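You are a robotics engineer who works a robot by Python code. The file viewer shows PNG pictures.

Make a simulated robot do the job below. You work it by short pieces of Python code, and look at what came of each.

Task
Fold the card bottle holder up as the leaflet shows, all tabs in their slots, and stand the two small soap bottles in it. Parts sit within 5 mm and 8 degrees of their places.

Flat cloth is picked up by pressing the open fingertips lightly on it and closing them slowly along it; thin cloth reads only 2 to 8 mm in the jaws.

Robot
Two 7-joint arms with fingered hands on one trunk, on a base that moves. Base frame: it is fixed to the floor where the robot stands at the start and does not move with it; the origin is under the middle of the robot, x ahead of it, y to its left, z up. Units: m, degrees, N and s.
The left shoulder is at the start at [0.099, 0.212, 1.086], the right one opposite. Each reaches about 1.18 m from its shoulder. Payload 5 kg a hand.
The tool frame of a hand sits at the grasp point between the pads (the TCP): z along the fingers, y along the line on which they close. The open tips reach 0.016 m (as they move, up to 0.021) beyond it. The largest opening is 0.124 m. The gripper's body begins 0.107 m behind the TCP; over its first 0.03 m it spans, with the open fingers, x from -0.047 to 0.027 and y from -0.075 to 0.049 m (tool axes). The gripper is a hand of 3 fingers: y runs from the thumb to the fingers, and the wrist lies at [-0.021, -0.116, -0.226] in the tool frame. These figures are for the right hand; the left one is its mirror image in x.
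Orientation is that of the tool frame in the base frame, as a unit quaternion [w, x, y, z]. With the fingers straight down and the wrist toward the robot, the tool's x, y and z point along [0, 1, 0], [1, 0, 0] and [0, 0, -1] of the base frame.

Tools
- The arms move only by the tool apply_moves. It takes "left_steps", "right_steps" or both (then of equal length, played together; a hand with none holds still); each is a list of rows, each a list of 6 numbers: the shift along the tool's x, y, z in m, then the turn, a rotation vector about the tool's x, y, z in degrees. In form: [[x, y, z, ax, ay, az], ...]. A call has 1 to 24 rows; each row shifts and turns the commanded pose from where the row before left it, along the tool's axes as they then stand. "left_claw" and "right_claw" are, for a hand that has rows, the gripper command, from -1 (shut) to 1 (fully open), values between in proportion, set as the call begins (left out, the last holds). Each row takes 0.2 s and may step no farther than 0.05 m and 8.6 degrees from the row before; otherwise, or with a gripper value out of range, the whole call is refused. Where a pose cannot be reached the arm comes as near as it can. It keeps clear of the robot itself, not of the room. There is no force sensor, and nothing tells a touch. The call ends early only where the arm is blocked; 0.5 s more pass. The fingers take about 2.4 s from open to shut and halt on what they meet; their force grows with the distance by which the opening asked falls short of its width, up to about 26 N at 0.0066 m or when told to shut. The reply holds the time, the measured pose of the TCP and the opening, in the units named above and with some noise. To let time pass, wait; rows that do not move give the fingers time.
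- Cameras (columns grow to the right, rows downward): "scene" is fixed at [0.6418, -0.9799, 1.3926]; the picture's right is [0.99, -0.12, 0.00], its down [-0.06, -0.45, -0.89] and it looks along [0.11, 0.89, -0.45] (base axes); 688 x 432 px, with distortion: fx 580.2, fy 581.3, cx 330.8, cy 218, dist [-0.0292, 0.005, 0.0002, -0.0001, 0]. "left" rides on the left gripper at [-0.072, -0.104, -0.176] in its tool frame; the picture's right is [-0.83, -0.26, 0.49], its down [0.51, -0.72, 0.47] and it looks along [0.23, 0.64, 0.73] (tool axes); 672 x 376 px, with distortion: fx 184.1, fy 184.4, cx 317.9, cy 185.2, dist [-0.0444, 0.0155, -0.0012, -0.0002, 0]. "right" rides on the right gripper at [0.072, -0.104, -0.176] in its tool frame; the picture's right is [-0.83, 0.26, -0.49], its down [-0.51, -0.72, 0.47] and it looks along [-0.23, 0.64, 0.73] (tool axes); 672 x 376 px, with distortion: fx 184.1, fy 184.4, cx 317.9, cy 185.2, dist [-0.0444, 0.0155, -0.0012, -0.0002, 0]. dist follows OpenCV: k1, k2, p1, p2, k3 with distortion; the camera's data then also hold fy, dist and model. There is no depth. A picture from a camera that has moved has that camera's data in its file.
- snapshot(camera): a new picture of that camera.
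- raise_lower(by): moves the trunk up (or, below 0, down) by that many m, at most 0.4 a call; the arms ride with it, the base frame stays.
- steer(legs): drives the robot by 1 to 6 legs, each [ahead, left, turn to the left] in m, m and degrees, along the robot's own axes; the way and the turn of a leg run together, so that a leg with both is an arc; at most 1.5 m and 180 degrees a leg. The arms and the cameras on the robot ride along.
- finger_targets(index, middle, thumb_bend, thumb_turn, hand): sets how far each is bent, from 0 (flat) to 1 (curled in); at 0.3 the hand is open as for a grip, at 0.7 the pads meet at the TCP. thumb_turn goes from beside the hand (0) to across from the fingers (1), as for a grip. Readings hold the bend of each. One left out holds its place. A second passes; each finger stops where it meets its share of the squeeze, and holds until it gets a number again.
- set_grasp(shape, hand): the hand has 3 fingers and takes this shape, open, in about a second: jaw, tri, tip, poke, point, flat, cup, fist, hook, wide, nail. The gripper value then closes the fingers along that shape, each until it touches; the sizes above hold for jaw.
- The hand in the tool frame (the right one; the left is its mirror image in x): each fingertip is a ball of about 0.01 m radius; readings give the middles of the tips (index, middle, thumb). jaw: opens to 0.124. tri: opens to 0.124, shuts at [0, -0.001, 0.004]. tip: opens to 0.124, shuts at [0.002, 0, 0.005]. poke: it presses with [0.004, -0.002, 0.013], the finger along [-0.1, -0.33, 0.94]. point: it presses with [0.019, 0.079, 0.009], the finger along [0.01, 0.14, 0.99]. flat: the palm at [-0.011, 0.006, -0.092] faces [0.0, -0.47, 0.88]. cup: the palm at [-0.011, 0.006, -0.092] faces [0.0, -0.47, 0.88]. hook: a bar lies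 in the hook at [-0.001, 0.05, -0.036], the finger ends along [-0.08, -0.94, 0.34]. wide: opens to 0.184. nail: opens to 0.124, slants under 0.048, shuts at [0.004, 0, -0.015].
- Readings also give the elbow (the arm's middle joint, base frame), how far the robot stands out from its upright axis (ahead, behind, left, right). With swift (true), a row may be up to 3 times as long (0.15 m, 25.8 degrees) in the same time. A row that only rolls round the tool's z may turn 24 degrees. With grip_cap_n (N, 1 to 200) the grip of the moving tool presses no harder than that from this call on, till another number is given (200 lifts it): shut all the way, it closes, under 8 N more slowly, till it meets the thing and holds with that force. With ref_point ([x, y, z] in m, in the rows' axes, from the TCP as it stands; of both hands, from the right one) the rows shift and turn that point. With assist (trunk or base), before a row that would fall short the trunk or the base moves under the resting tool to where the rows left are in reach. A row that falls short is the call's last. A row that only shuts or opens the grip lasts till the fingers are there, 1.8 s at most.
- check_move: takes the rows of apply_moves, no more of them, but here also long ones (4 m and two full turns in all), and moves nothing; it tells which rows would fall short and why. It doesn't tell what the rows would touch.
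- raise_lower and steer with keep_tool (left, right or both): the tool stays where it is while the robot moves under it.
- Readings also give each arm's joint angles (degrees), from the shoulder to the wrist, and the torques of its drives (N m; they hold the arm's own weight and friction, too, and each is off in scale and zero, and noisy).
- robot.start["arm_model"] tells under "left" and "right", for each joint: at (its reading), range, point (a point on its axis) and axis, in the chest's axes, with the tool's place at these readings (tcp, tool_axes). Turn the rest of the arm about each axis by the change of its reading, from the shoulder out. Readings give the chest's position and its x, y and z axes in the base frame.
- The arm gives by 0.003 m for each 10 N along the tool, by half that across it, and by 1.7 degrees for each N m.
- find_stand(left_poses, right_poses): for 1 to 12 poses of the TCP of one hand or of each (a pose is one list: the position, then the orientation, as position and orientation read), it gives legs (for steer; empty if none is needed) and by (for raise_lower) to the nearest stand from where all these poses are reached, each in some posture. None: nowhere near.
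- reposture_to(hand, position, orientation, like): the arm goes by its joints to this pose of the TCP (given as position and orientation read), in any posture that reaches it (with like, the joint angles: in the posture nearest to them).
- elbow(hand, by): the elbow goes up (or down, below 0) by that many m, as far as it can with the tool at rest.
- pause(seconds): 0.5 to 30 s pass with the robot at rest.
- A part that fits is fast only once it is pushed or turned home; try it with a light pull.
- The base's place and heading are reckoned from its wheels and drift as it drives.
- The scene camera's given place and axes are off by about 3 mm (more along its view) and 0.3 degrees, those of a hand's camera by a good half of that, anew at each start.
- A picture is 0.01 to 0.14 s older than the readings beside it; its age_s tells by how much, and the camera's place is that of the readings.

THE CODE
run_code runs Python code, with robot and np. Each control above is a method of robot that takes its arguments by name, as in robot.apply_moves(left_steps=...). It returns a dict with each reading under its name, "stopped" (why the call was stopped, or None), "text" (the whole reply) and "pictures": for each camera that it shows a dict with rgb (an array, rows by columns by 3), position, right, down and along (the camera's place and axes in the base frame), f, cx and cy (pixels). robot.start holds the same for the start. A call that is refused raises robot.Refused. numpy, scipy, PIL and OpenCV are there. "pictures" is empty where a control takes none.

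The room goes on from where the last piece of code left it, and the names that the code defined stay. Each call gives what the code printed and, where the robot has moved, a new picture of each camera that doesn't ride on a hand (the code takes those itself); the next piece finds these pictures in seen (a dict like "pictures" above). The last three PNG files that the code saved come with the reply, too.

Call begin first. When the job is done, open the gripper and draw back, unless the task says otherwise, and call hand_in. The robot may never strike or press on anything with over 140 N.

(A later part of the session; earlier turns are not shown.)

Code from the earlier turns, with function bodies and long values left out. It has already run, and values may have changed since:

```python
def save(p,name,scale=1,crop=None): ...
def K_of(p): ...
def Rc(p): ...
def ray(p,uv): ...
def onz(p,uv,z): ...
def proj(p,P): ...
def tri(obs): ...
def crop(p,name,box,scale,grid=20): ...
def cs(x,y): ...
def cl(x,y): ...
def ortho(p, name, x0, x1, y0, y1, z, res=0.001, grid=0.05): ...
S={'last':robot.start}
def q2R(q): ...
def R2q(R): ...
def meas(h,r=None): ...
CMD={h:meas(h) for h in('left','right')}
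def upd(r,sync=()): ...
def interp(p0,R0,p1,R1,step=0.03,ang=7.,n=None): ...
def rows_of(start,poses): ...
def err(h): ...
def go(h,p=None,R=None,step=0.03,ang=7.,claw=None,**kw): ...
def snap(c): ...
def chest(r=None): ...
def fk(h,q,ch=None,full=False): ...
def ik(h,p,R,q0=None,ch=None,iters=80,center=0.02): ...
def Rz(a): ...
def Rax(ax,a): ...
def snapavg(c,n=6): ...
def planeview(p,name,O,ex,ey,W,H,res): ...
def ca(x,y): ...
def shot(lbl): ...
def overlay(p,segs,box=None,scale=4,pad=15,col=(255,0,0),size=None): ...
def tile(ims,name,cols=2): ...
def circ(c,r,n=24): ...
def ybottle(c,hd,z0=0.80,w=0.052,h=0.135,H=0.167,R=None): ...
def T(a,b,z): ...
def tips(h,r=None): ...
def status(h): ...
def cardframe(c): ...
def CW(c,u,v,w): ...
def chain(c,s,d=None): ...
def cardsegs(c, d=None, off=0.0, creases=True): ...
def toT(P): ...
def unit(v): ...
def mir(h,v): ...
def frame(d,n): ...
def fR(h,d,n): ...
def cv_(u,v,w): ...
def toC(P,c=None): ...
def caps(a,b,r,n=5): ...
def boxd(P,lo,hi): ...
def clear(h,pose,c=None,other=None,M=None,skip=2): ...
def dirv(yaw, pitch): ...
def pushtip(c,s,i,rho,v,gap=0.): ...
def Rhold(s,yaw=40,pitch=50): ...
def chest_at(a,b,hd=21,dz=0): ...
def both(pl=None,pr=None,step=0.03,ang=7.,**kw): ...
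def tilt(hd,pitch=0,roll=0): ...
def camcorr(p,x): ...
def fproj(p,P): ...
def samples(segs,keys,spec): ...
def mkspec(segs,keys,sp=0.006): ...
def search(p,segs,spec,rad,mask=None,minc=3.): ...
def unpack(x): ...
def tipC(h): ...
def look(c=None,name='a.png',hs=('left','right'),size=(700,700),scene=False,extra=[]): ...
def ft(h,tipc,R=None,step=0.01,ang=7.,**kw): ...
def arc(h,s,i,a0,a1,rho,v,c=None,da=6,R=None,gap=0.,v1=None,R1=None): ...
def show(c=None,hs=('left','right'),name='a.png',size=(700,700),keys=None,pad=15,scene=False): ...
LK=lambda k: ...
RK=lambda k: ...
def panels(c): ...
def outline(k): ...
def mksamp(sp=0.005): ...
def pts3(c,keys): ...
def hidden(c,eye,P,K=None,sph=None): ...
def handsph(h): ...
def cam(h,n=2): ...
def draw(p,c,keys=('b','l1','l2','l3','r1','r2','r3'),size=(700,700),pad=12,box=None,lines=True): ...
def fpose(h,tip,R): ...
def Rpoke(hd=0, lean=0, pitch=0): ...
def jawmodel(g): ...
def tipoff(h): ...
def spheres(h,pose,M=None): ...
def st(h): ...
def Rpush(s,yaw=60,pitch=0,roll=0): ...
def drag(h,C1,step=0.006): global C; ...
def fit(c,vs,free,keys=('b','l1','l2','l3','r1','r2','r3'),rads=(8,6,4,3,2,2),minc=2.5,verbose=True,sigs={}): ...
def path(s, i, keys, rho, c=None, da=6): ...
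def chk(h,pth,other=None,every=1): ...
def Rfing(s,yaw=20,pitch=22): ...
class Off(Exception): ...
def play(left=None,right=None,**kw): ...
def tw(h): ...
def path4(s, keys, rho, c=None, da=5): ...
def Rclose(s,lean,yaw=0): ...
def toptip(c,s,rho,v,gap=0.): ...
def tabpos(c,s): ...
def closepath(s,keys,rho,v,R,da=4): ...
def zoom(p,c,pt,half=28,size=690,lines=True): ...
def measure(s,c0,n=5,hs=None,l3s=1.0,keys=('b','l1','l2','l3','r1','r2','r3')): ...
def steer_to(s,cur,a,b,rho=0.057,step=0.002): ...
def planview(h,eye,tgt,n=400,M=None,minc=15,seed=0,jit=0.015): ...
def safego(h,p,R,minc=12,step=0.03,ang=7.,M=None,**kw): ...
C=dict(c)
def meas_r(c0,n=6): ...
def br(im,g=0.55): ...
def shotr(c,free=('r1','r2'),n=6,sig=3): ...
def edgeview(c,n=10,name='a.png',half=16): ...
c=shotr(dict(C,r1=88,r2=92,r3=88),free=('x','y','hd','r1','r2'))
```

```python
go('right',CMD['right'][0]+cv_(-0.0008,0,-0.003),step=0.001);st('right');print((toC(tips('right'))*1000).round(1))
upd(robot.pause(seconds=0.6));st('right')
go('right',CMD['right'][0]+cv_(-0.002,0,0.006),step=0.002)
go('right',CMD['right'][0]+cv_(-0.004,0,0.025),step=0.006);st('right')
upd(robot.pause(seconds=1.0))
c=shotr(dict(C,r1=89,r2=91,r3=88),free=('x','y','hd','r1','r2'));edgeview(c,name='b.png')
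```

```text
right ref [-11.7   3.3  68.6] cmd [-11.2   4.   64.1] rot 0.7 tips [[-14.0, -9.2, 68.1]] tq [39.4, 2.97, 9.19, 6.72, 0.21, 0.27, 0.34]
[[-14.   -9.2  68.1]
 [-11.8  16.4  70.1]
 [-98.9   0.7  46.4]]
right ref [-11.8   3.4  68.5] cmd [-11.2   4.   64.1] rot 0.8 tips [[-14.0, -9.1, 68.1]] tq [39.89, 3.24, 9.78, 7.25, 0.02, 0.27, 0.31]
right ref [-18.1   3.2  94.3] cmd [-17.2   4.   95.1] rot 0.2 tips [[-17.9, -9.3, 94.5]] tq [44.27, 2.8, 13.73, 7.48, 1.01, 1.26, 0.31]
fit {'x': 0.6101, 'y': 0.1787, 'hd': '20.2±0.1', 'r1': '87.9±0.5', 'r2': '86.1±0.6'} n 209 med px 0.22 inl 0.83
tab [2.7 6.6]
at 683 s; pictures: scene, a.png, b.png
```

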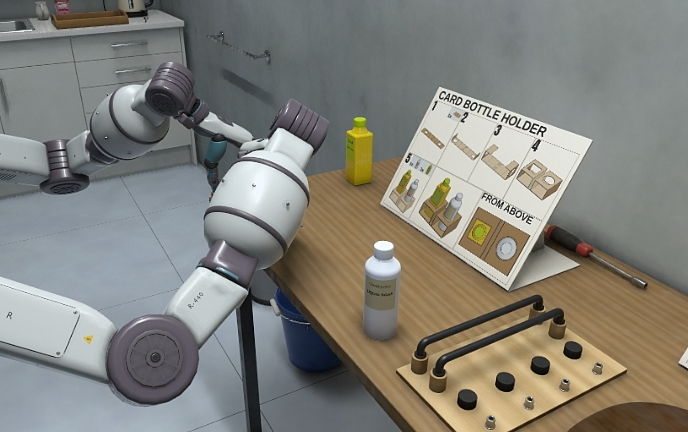

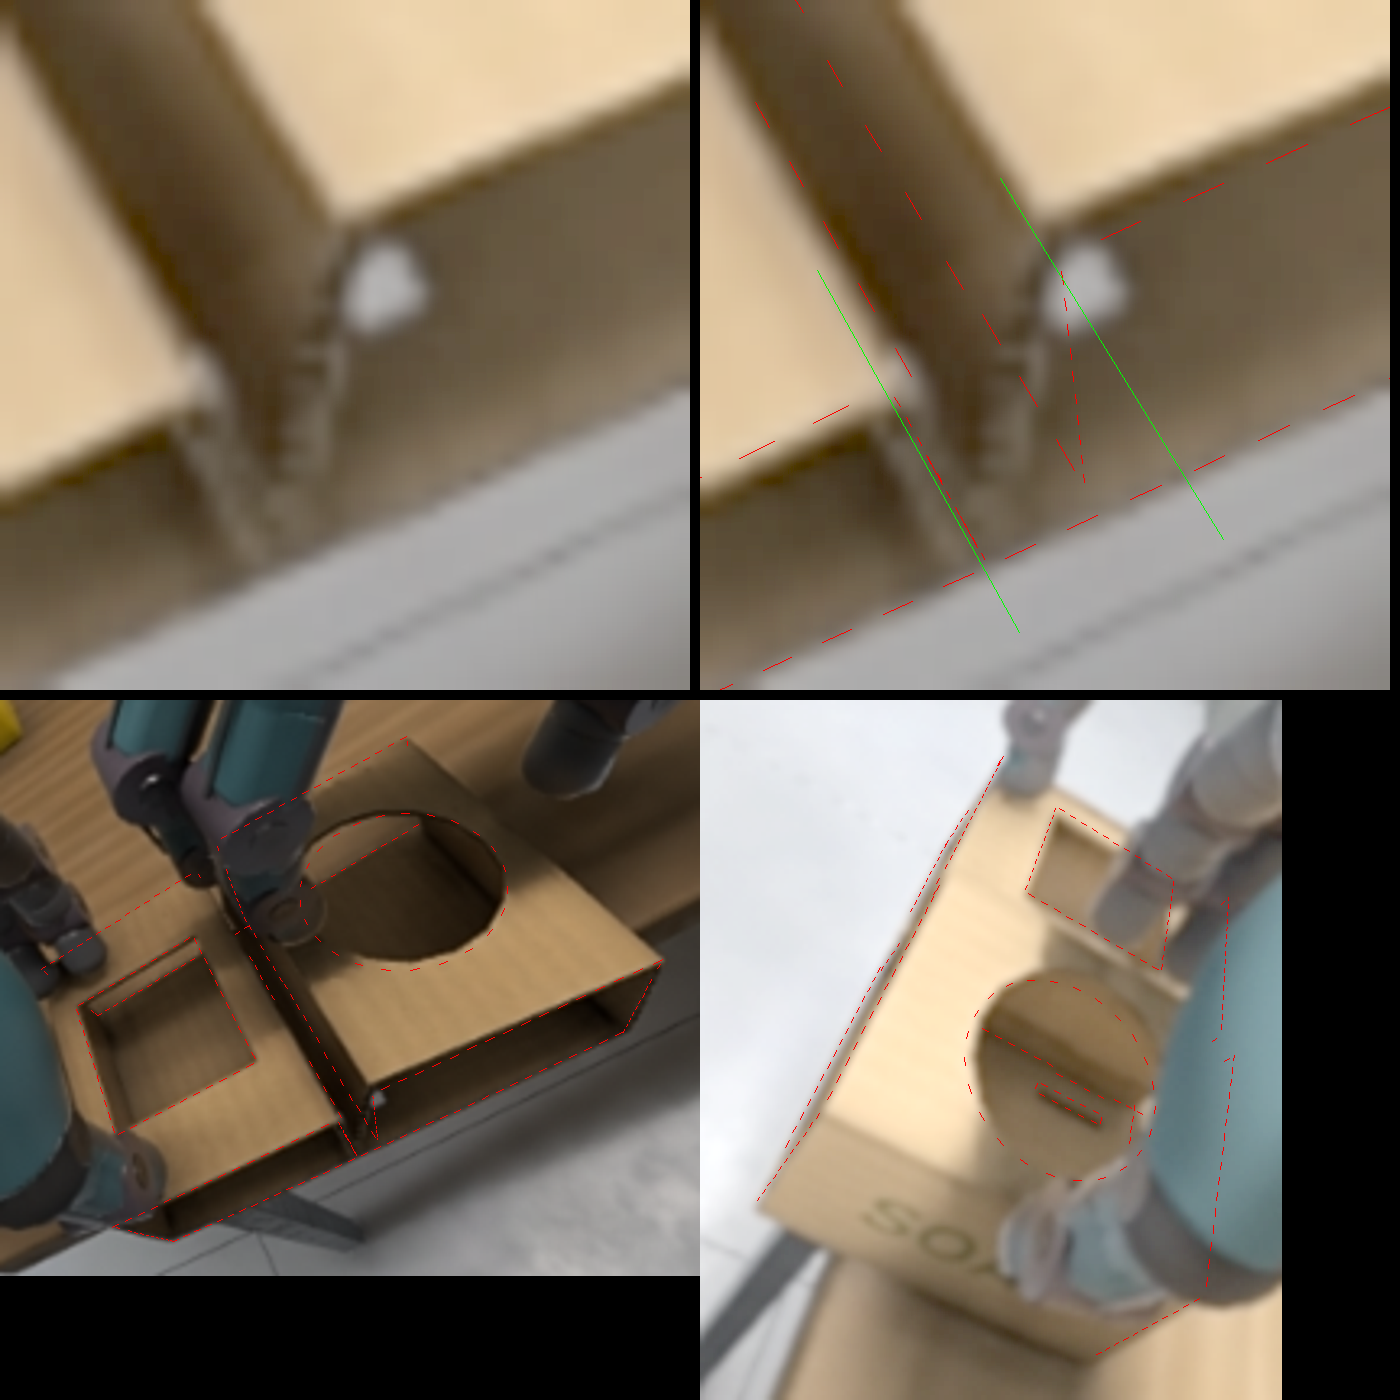

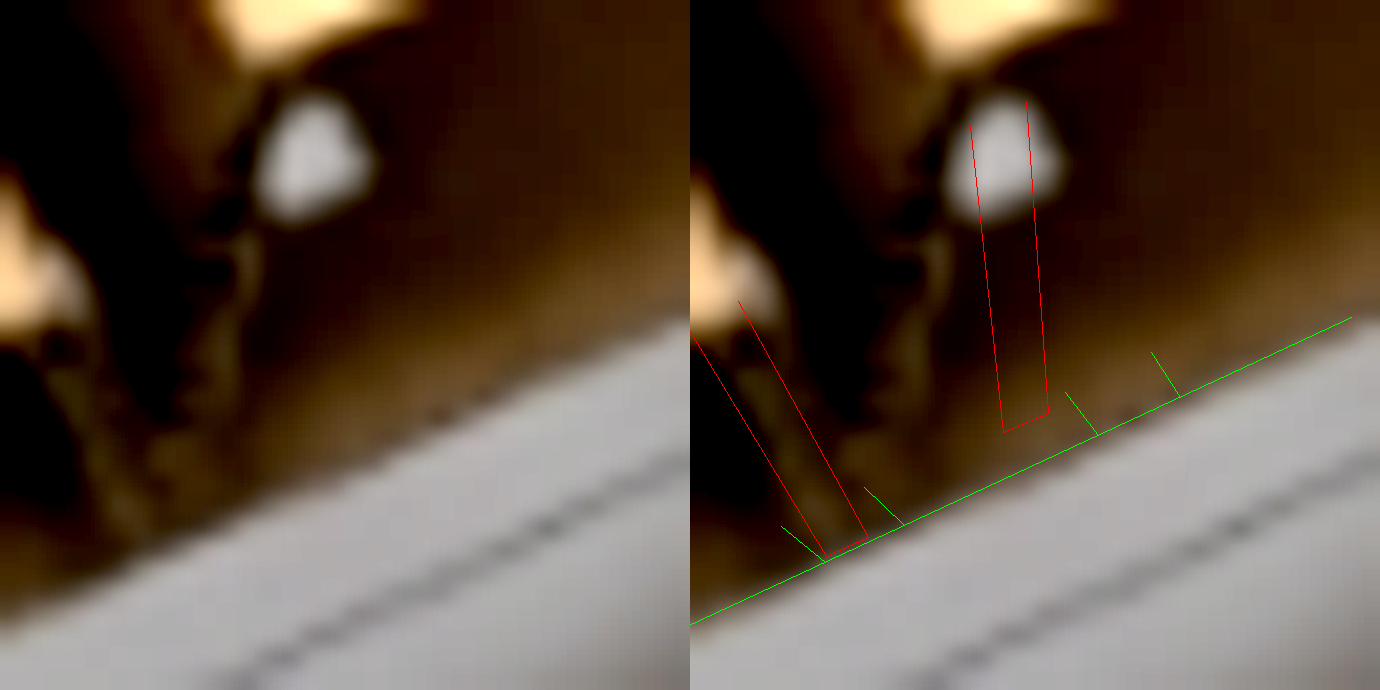

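```python
c=shotr(dict(C,r1=88.5,r2=79,r3=88),free=('x','y','hd','r1','r2'))
C.update({k:c[k] for k in('x','y','hd','r1','r2')})
ft('right',(-0.02,0.004,0.100),step=0.01)
ft('right',(-0.0885,0.004,0.085),step=0.015)
def rep(n=3):
    a=[]
    for i in range(n):
        r=robot.snapshot(camera='right')
        a.append(np.r_[(toC(tips('right',r))*1000)[:2,[0,2]].ravel(),r['right_joint torques'][0]] if 'right_position' in r else None)
    return np.mean(a,0).round(1)
ft('right',(-0.0885,0.004,0.071),step=0.004)
for w in (0.069,0.067,0.065,0.063):
    ft('right',(-0.0885,0.004,w),step=0.001);print(w,rep())
ft('right',(-0.0885,0.004,0.09),step=0.005)
```

```text
fit {'x': 0.6102, 'y': 0.1785, 'hd': '20.0±0.1', 'r1': '89.7±0.4', 'r2': '77.1±0.5'} n 217 med px 0.19 inl 0.92
tab [-4.3 18.1]
Traceback (most recent call last):
  File "code123", line 13, in <module>
    ft('right',(-0.0885,0.004,w),step=0.001);print(w,rep())
                                                     ~~~^^
  File "code123", line 10, in rep
    return np.mean(a,0).round(1)
           ~~~~~~~^^^^^
TypeError: unsupported operand type(s) for +: 'NoneType' and 'NoneType'
at 687 s; pictures: scene, a.png
```

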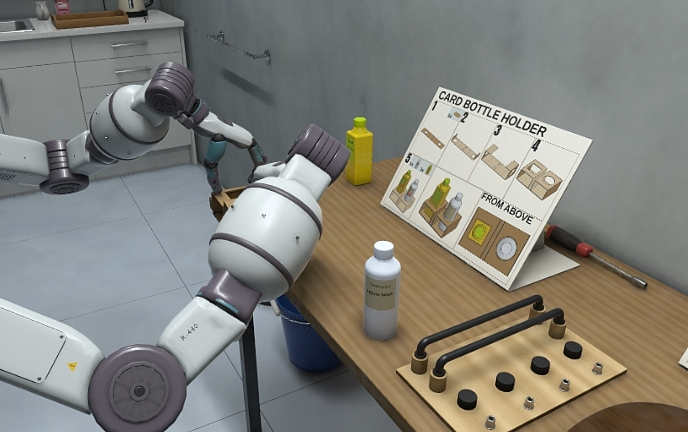

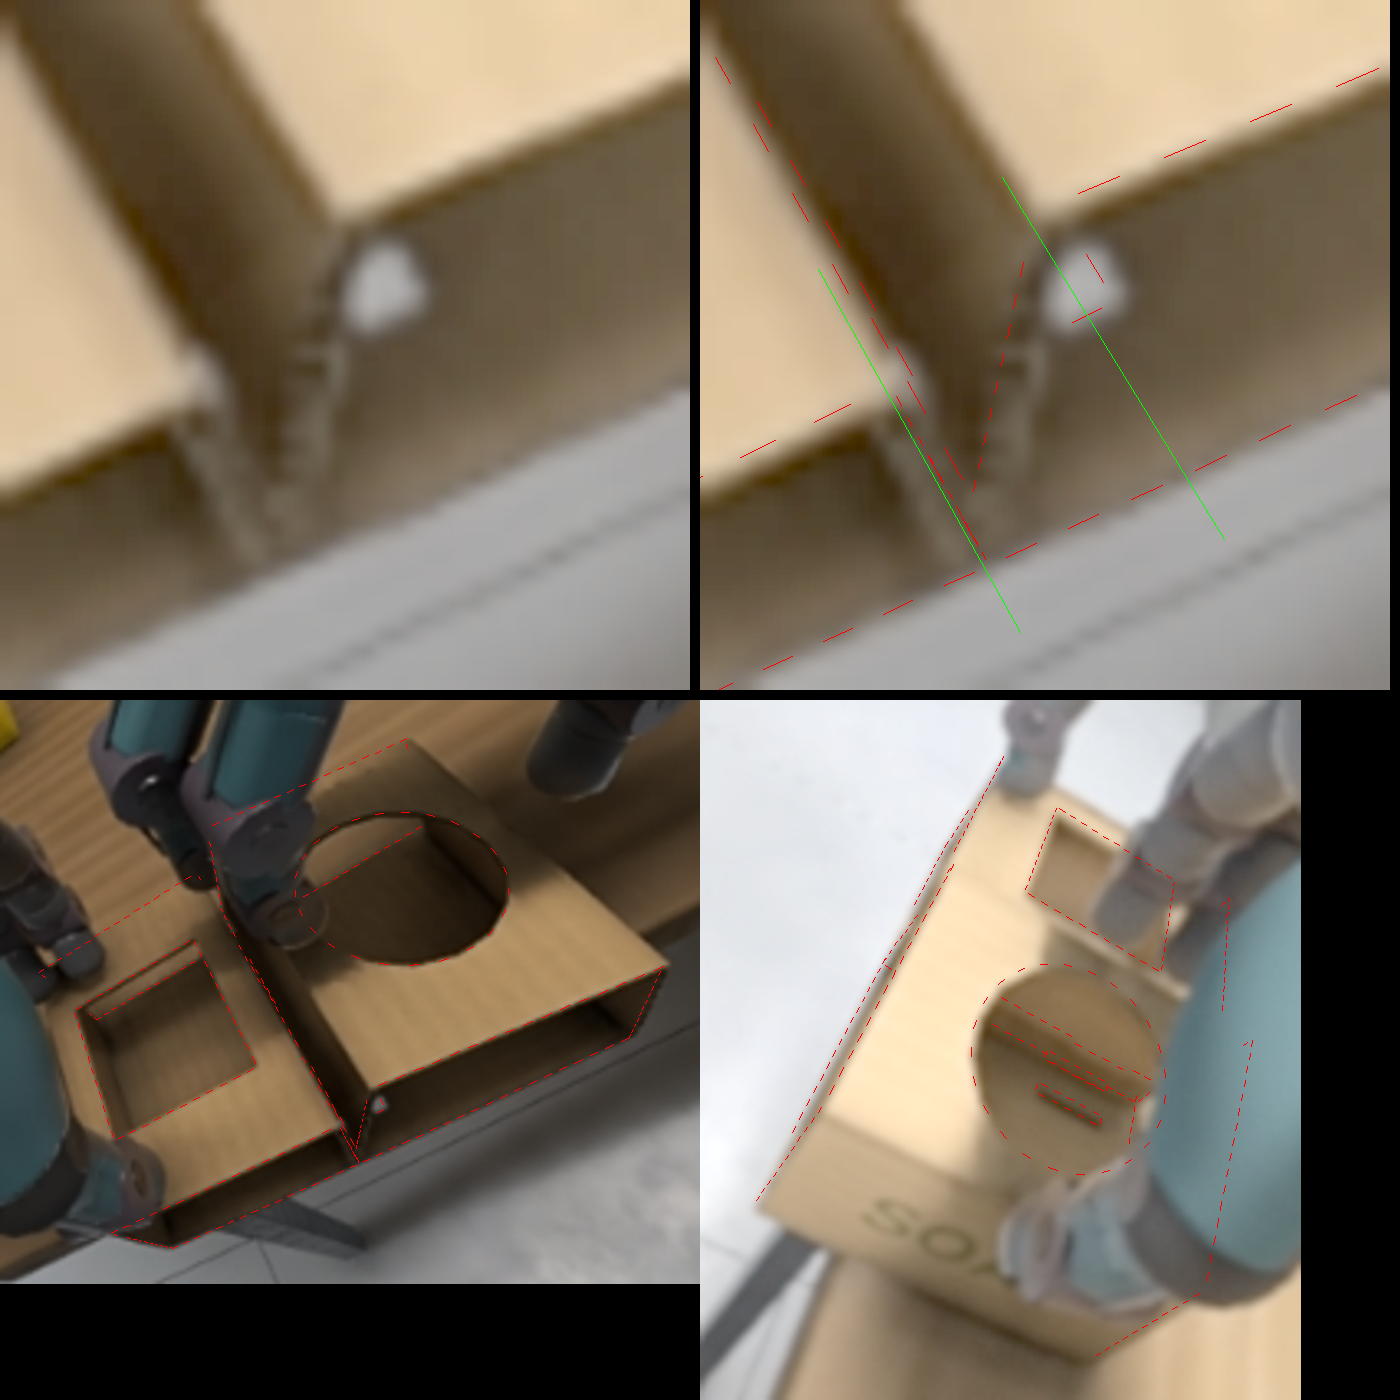

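```python
def rep(n=2,h='right'):
    a=[]
    for i in range(n+1):
        r=S['last'] if i==0 else upd(robot.pause(seconds=0.5))
        p,R=meas(h,r)
        a.append(np.r_[(toC(tips(h,r))*1000)[:2,[0,2]].ravel(),(toC(p+R@tipoff(h))*1000)[[0,2]],r[h+'_joint torques'][0]])
    return np.mean(a,0).round(1)
print(0.069,rep())
for w in (0.067,0.065,0.063):
    ft('right',(-0.0885,0.004,w),step=0.001);print(w,rep())
ft('right',(-0.0885,0.004,0.09),step=0.005)
c=shotr(dict(C),free=('x','y','hd','r1','r2'))
```

```text
0.069 [-89.4  69.4 -89.6  69.6 -89.6  69.1  44. ]
0.067 [-89.5  66.1 -89.7  66.4 -89.8  65.9  42.8]
0.065 [-90.3  66.2 -92.   67.4 -91.3  66.3  41.7]
0.063 [-90.4  66.4 -91.5  67.1 -90.8  66.   40.6]
fit {'x': 0.6114, 'y': 0.1774, 'hd': '20.1±0.1', 'r1': '89.0±0.4', 'r2': '78.5±0.5'} n 254 med px 0.23 inl 0.97
tab [-4.1 17.1]
at 695 s; pictures: scene, a.png
```

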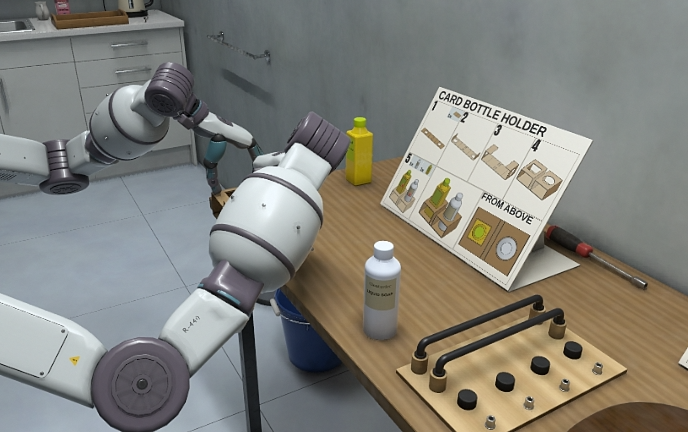

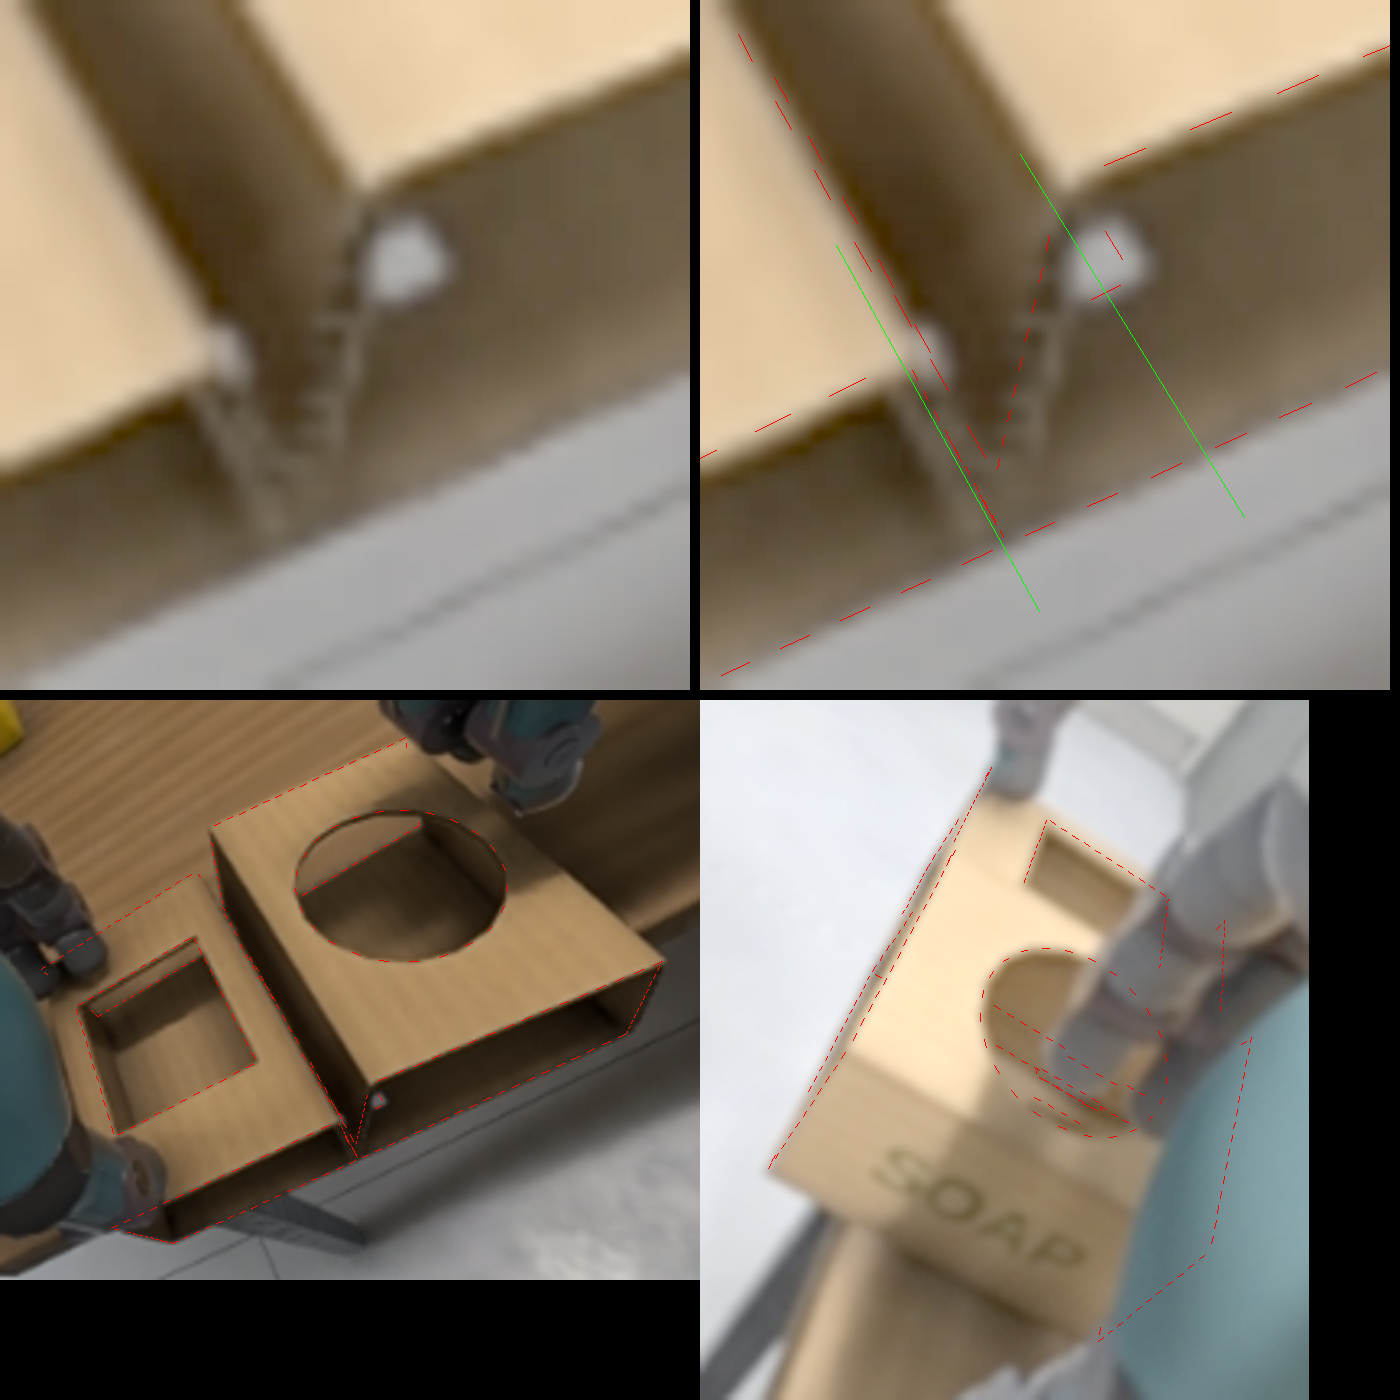

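```python
C.update({k:c[k] for k in('x','y','hd','r1','r2')});C.update(x=0.6108,y=0.1779)
ft('right',(-0.080,0.0,0.100),step=0.008)
ft('right',(-0.055,0.0,0.100),step=0.012)
ft('right',(-0.055,0.0,0.054),step=0.008);st('right')
ft('right',(-0.068,0.0,0.054),step=0.003);st('right');print((toC(tips('right'))*1000).round(1))
c=shotr(dict(C,r1=87),free=('x','y','hd','r1','r2'))
```

```text
right ref [-55.8  -0.2  53.6] cmd [-55.   0.  54.] rot 0.2 tips [[-55.3, -10.9, 54.0]] tq [43.59, 4.29, 13.39, 9.47, 1.14, 1.37, 0.22]
right ref [-69.9  -0.4  53.6] cmd [-68.   0.  54.] rot 0.2 tips [[-69.6, -12.1, 54.0]] tq [44.12, 5.42, 13.61, 7.62, 0.97, 1.07, 0.37]
[[ -69.6  -12.1   54. ]
 [ -69.5   11.3   53.6]
 [-157.8   -3.4   33. ]]
fit {'x': 0.6111, 'y': 0.1788, 'hd': '20.2±0.1', 'r1': '87.1±0.4', 'r2': '77.1±0.5'} n 226 med px 0.21 inl 0.94
tab [-4.3 22.5]
at 700 s; pictures: scene, a.png
```

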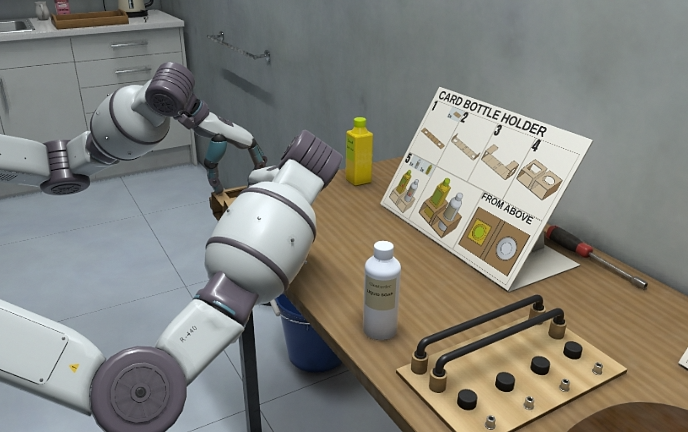

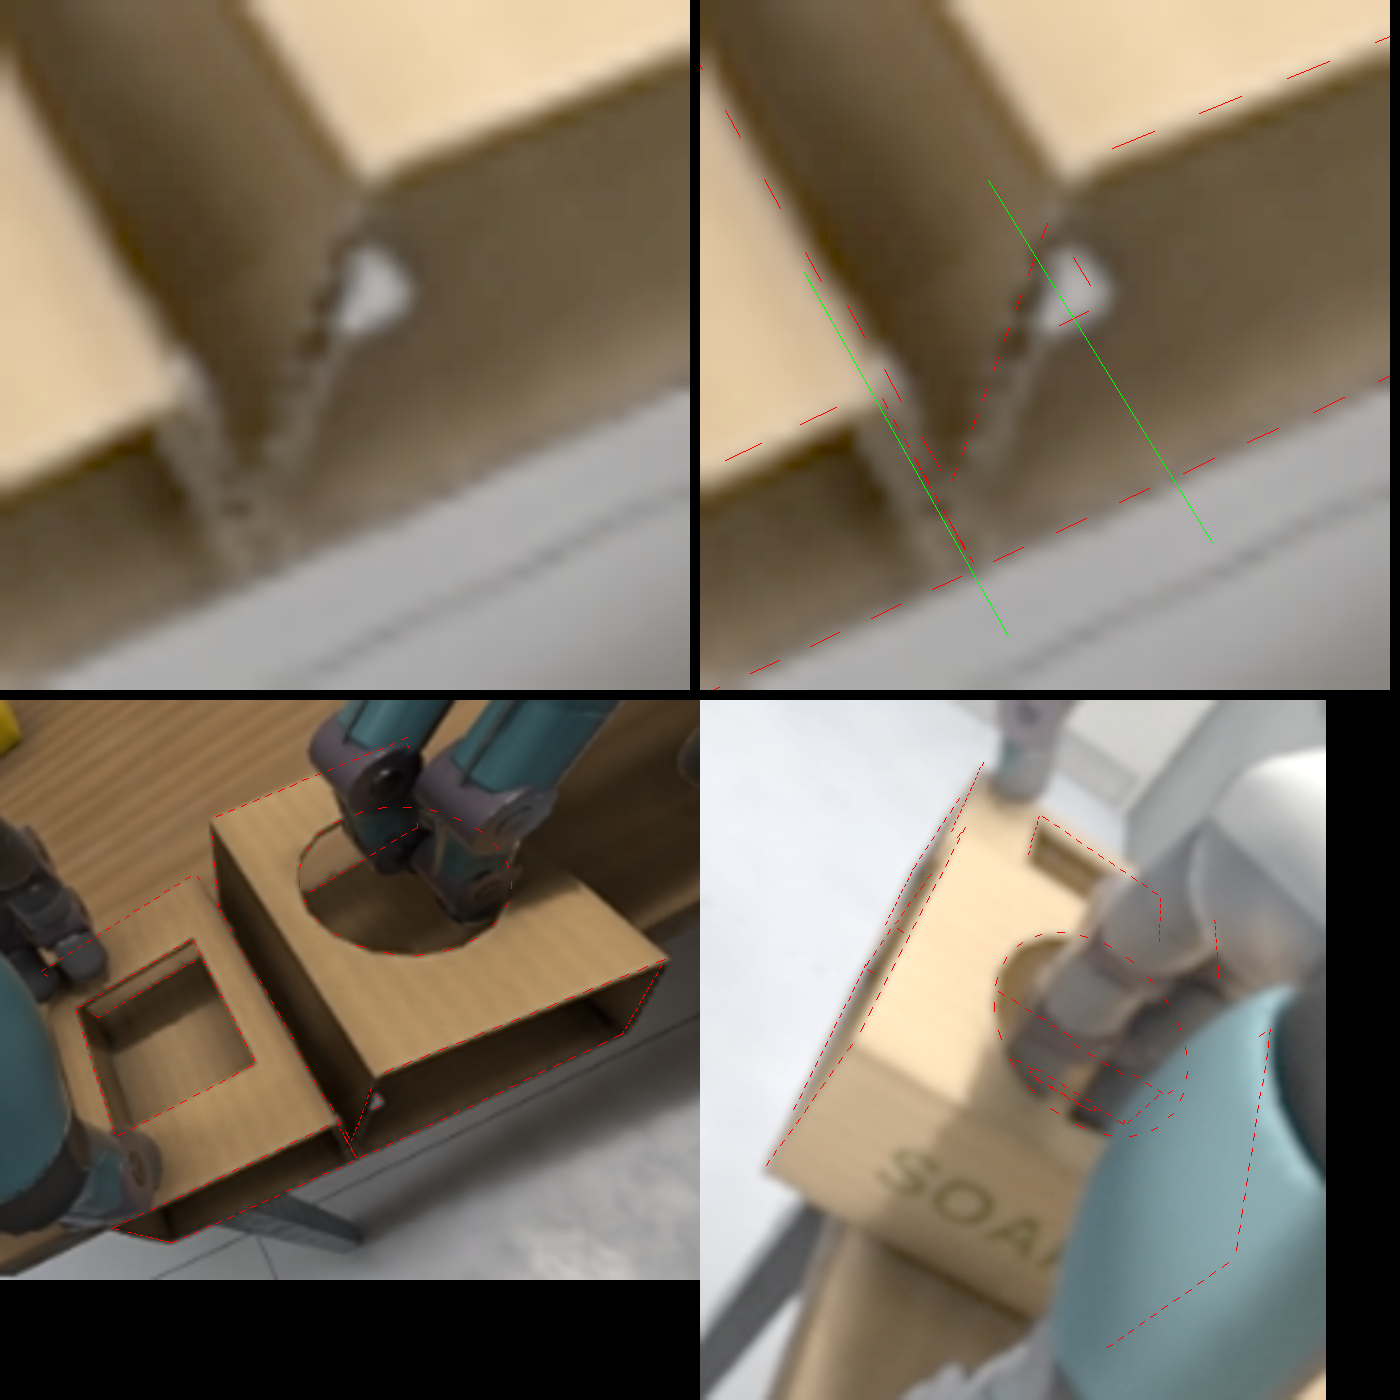

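```python
ft('right',(-0.0695,0.0,0.054),step=0.001);st('right')
ft('right',(-0.058,0.0,0.056),step=0.004)
ft('right',(-0.056,0.0,0.105),step=0.010)
ft('right',(-0.021,0.004,0.105),step=0.012)
ft('right',(-0.021,0.004,0.080),step=0.006)
ft('right',(-0.019,0.004,0.0705),step=0.002);print(rep())
c=shotr(dict(C,r1=86,r2=90.5,r3=87.7),free=('x','y','hd','r1','r2'));edgeview(c,name='b.png')
```

```text
right ref [-69.6   0.4  53.3] cmd [-69.5   0.   54. ] rot 0.2 tips [[-69.4, -11.3, 53.7]] tq [43.63, 6.94, 12.68, 8.45, 0.95, 1.05, 0.17]
[-20.   70.6 -19.6  71.  -20.1  70.6  45.2]
fit {'x': 0.6112, 'y': 0.1787, 'hd': '20.2±0.1', 'r1': '86.5±0.5', 'r2': '91.9±0.7'} n 214 med px 0.21 inl 0.83
tab [7.6 0.1]
at 708 s; pictures: scene, a.png, b.png
```

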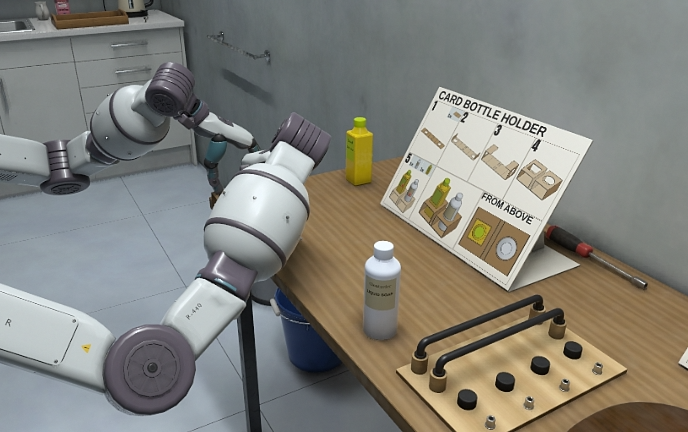

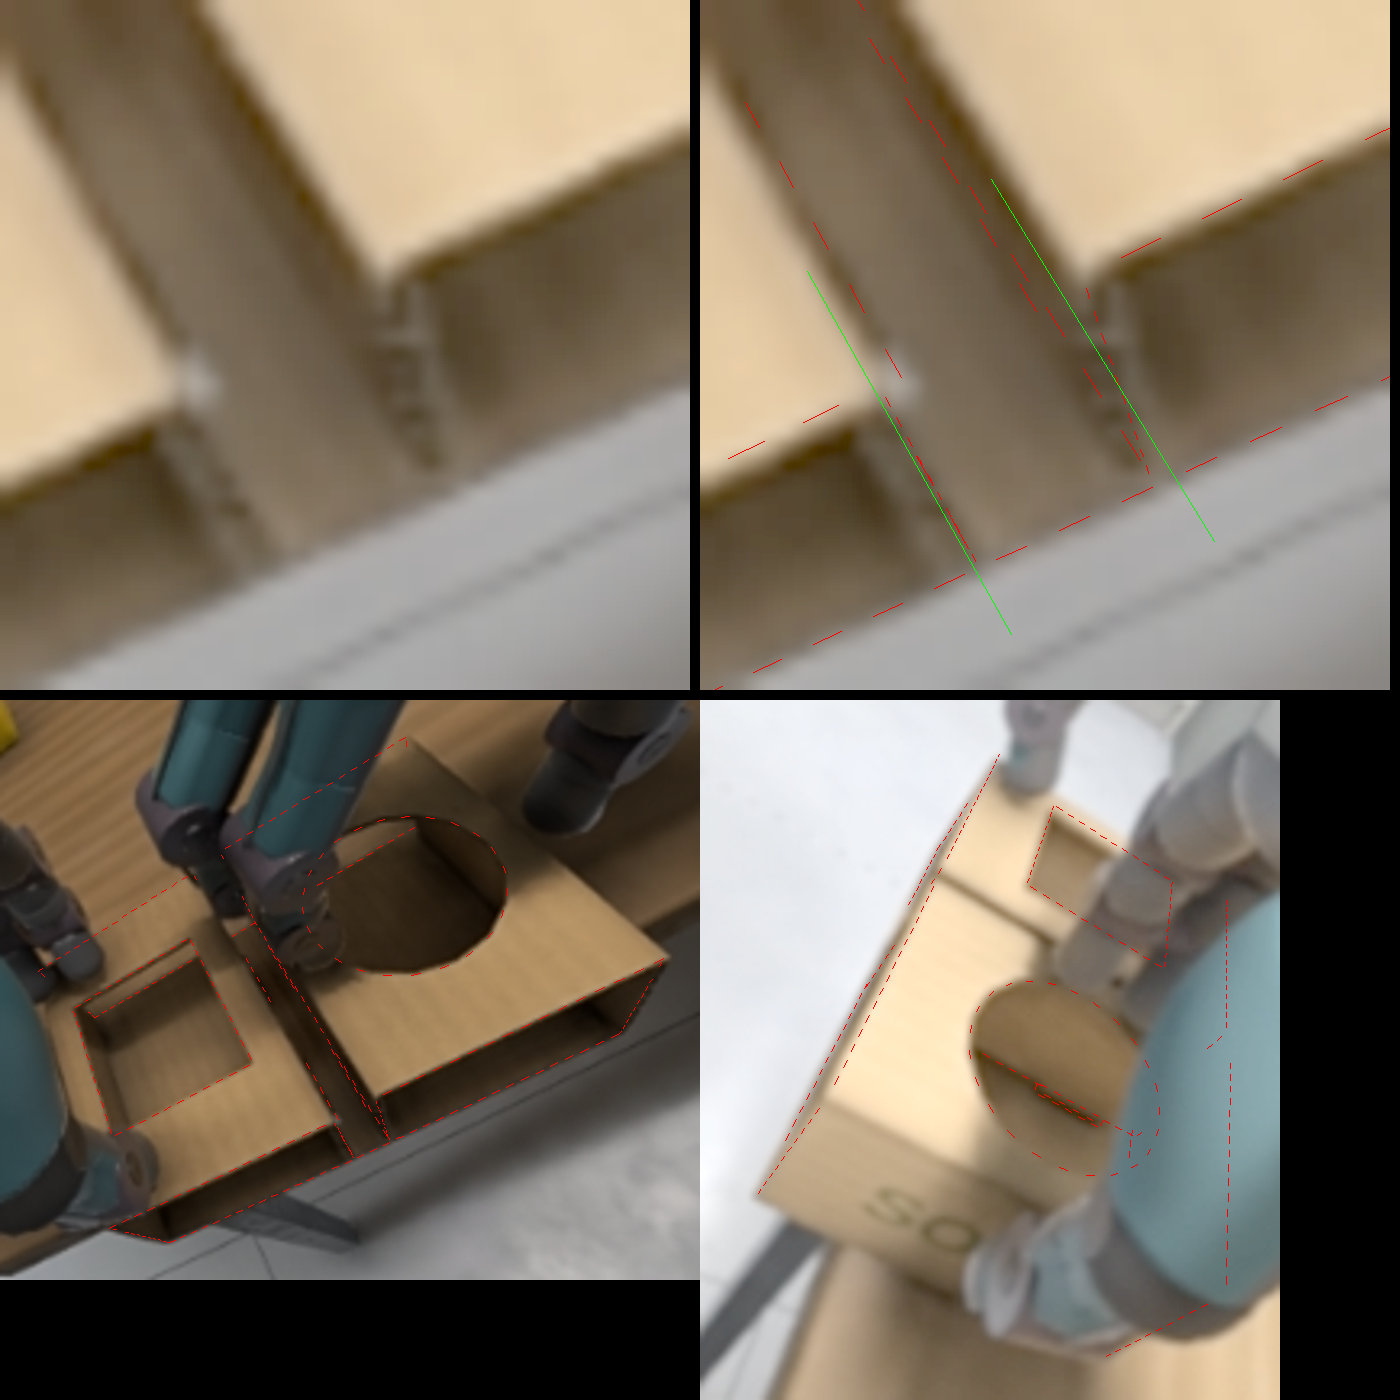

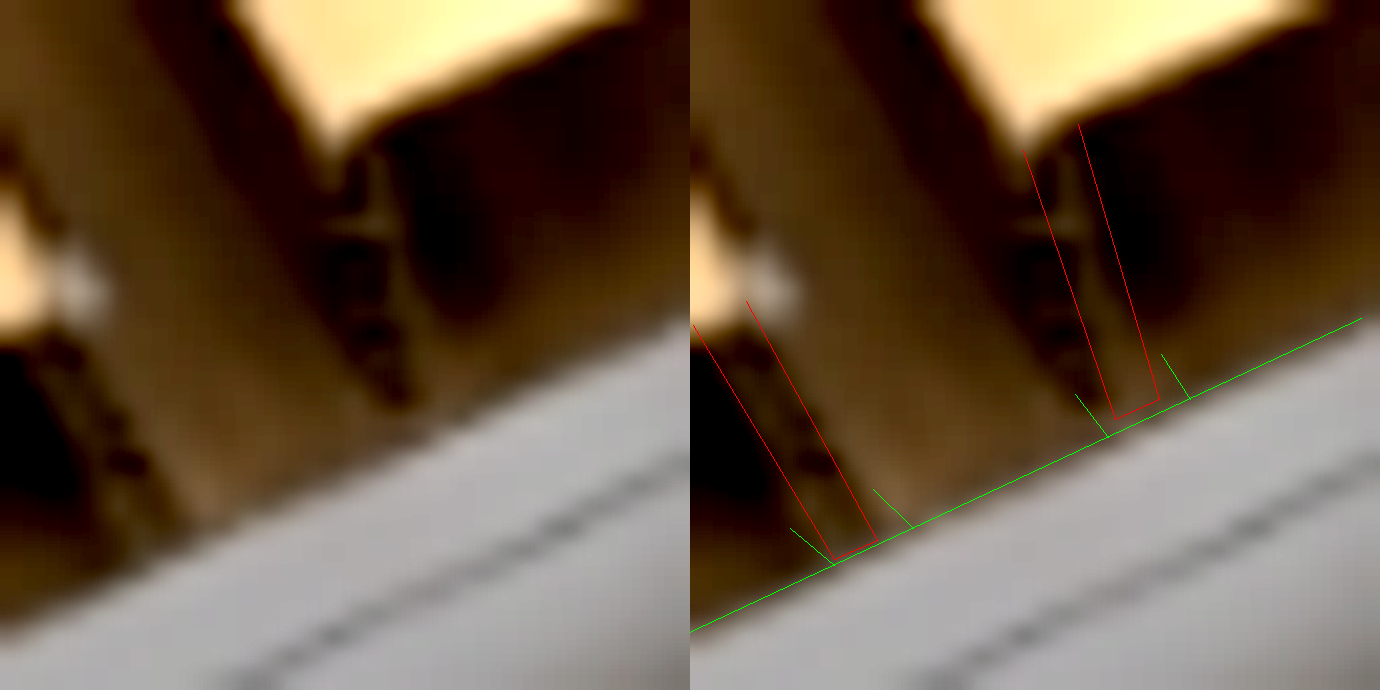

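```python
go('right',CMD['right'][0]+cv_(0,0,-0.0035),step=0.0008);print(rep())
c=shotr(dict(C,r1=86.5,r2=92.8,r3=87.2),free=('x','y','hd','r1','r2'));edgeview(c,name='b.png')
```

```text
[-20.6  67.9 -20.1  67.9 -20.7  67.9  44. ]
fit {'x': 0.6112, 'y': 0.1785, 'hd': '20.2±0.1', 'r1': '86.7±0.5', 'r2': '94.1±0.8'} n 199 med px 0.20 inl 0.88
tab [ 9.2 -3.3]
at 711 s; pictures: scene, a.png, b.png
```

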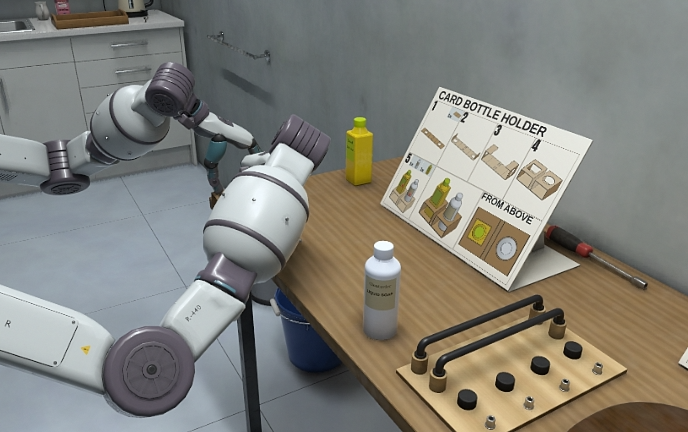

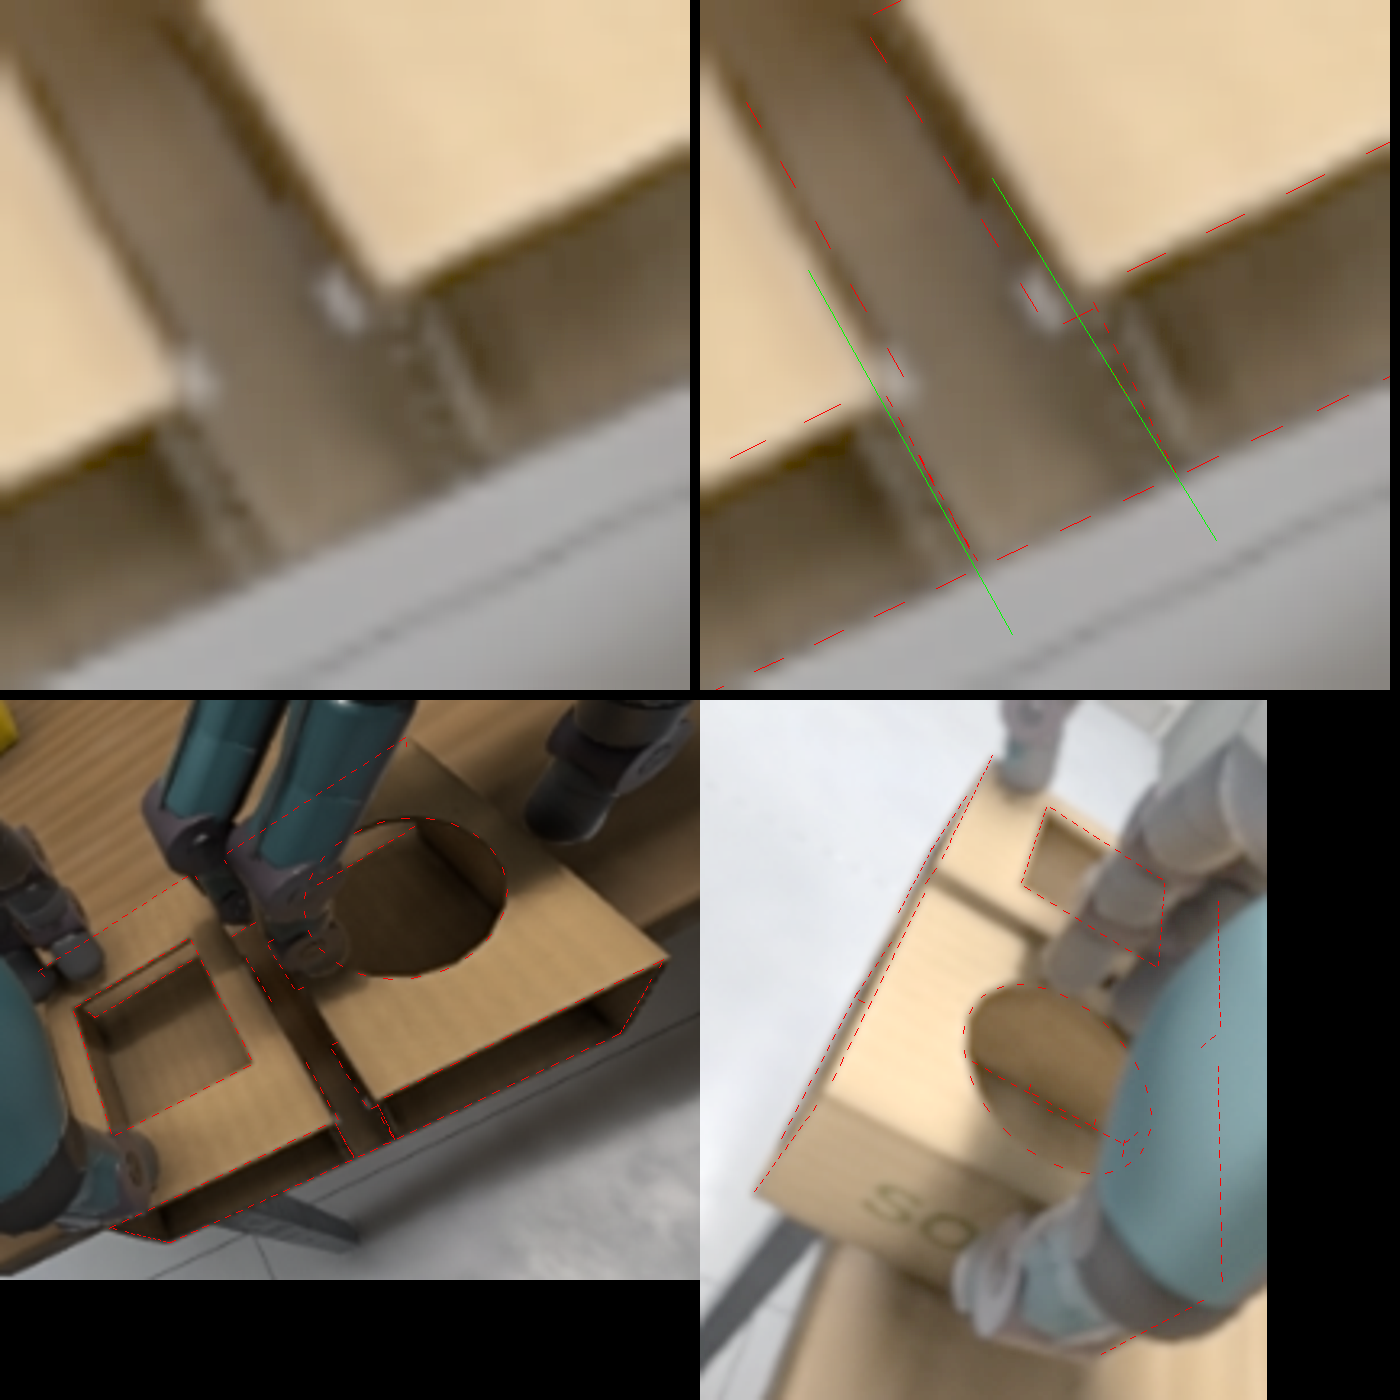

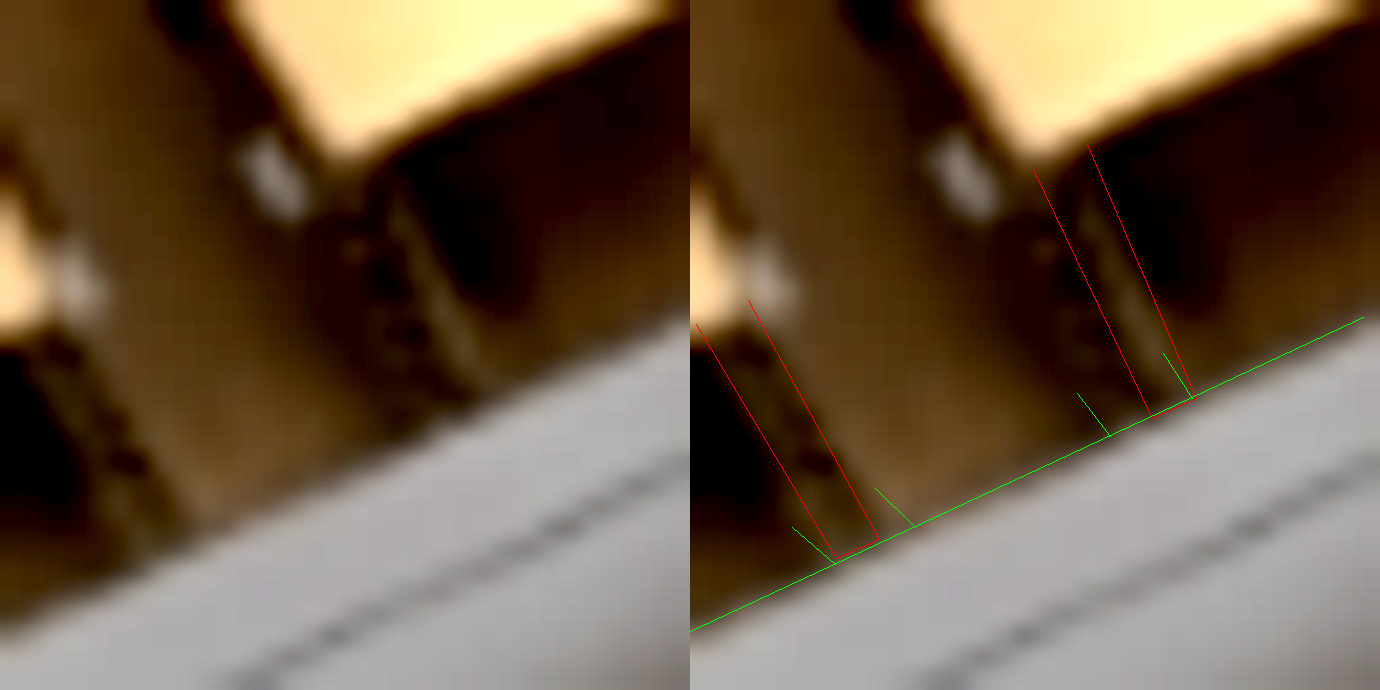

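```python
go('right',CMD['right'][0]+cv_(0.001,0,-0.0015),step=0.0006);print(rep(3));st('right')
c=shotr(dict(C,r1=86.5,r2=94,r3=86.5),free=('x','y','hd','r1','r2'));edgeview(c,name='b.png')
```

```text
[-18.8  66.5 -18.6  66.2 -18.9  66.4  44.3]
right ref [-18.8   4.   66.2] cmd [-18.    4.   65.5] rot 0.2 tips [[-18.7, -7.0, 66.3]] tq [45.07, 2.19, 12.45, 8.79, 0.87, 1.09, 0.39]
fit {'x': 0.6112, 'y': 0.1786, 'hd': '20.2±0.1', 'r1': '87.2±0.5', 'r2': '95.1±0.7'} n 196 med px 0.19 inl 0.88
tab [ 9.6 -5.6]
at 713 s; pictures: scene, a.png, b.png
```

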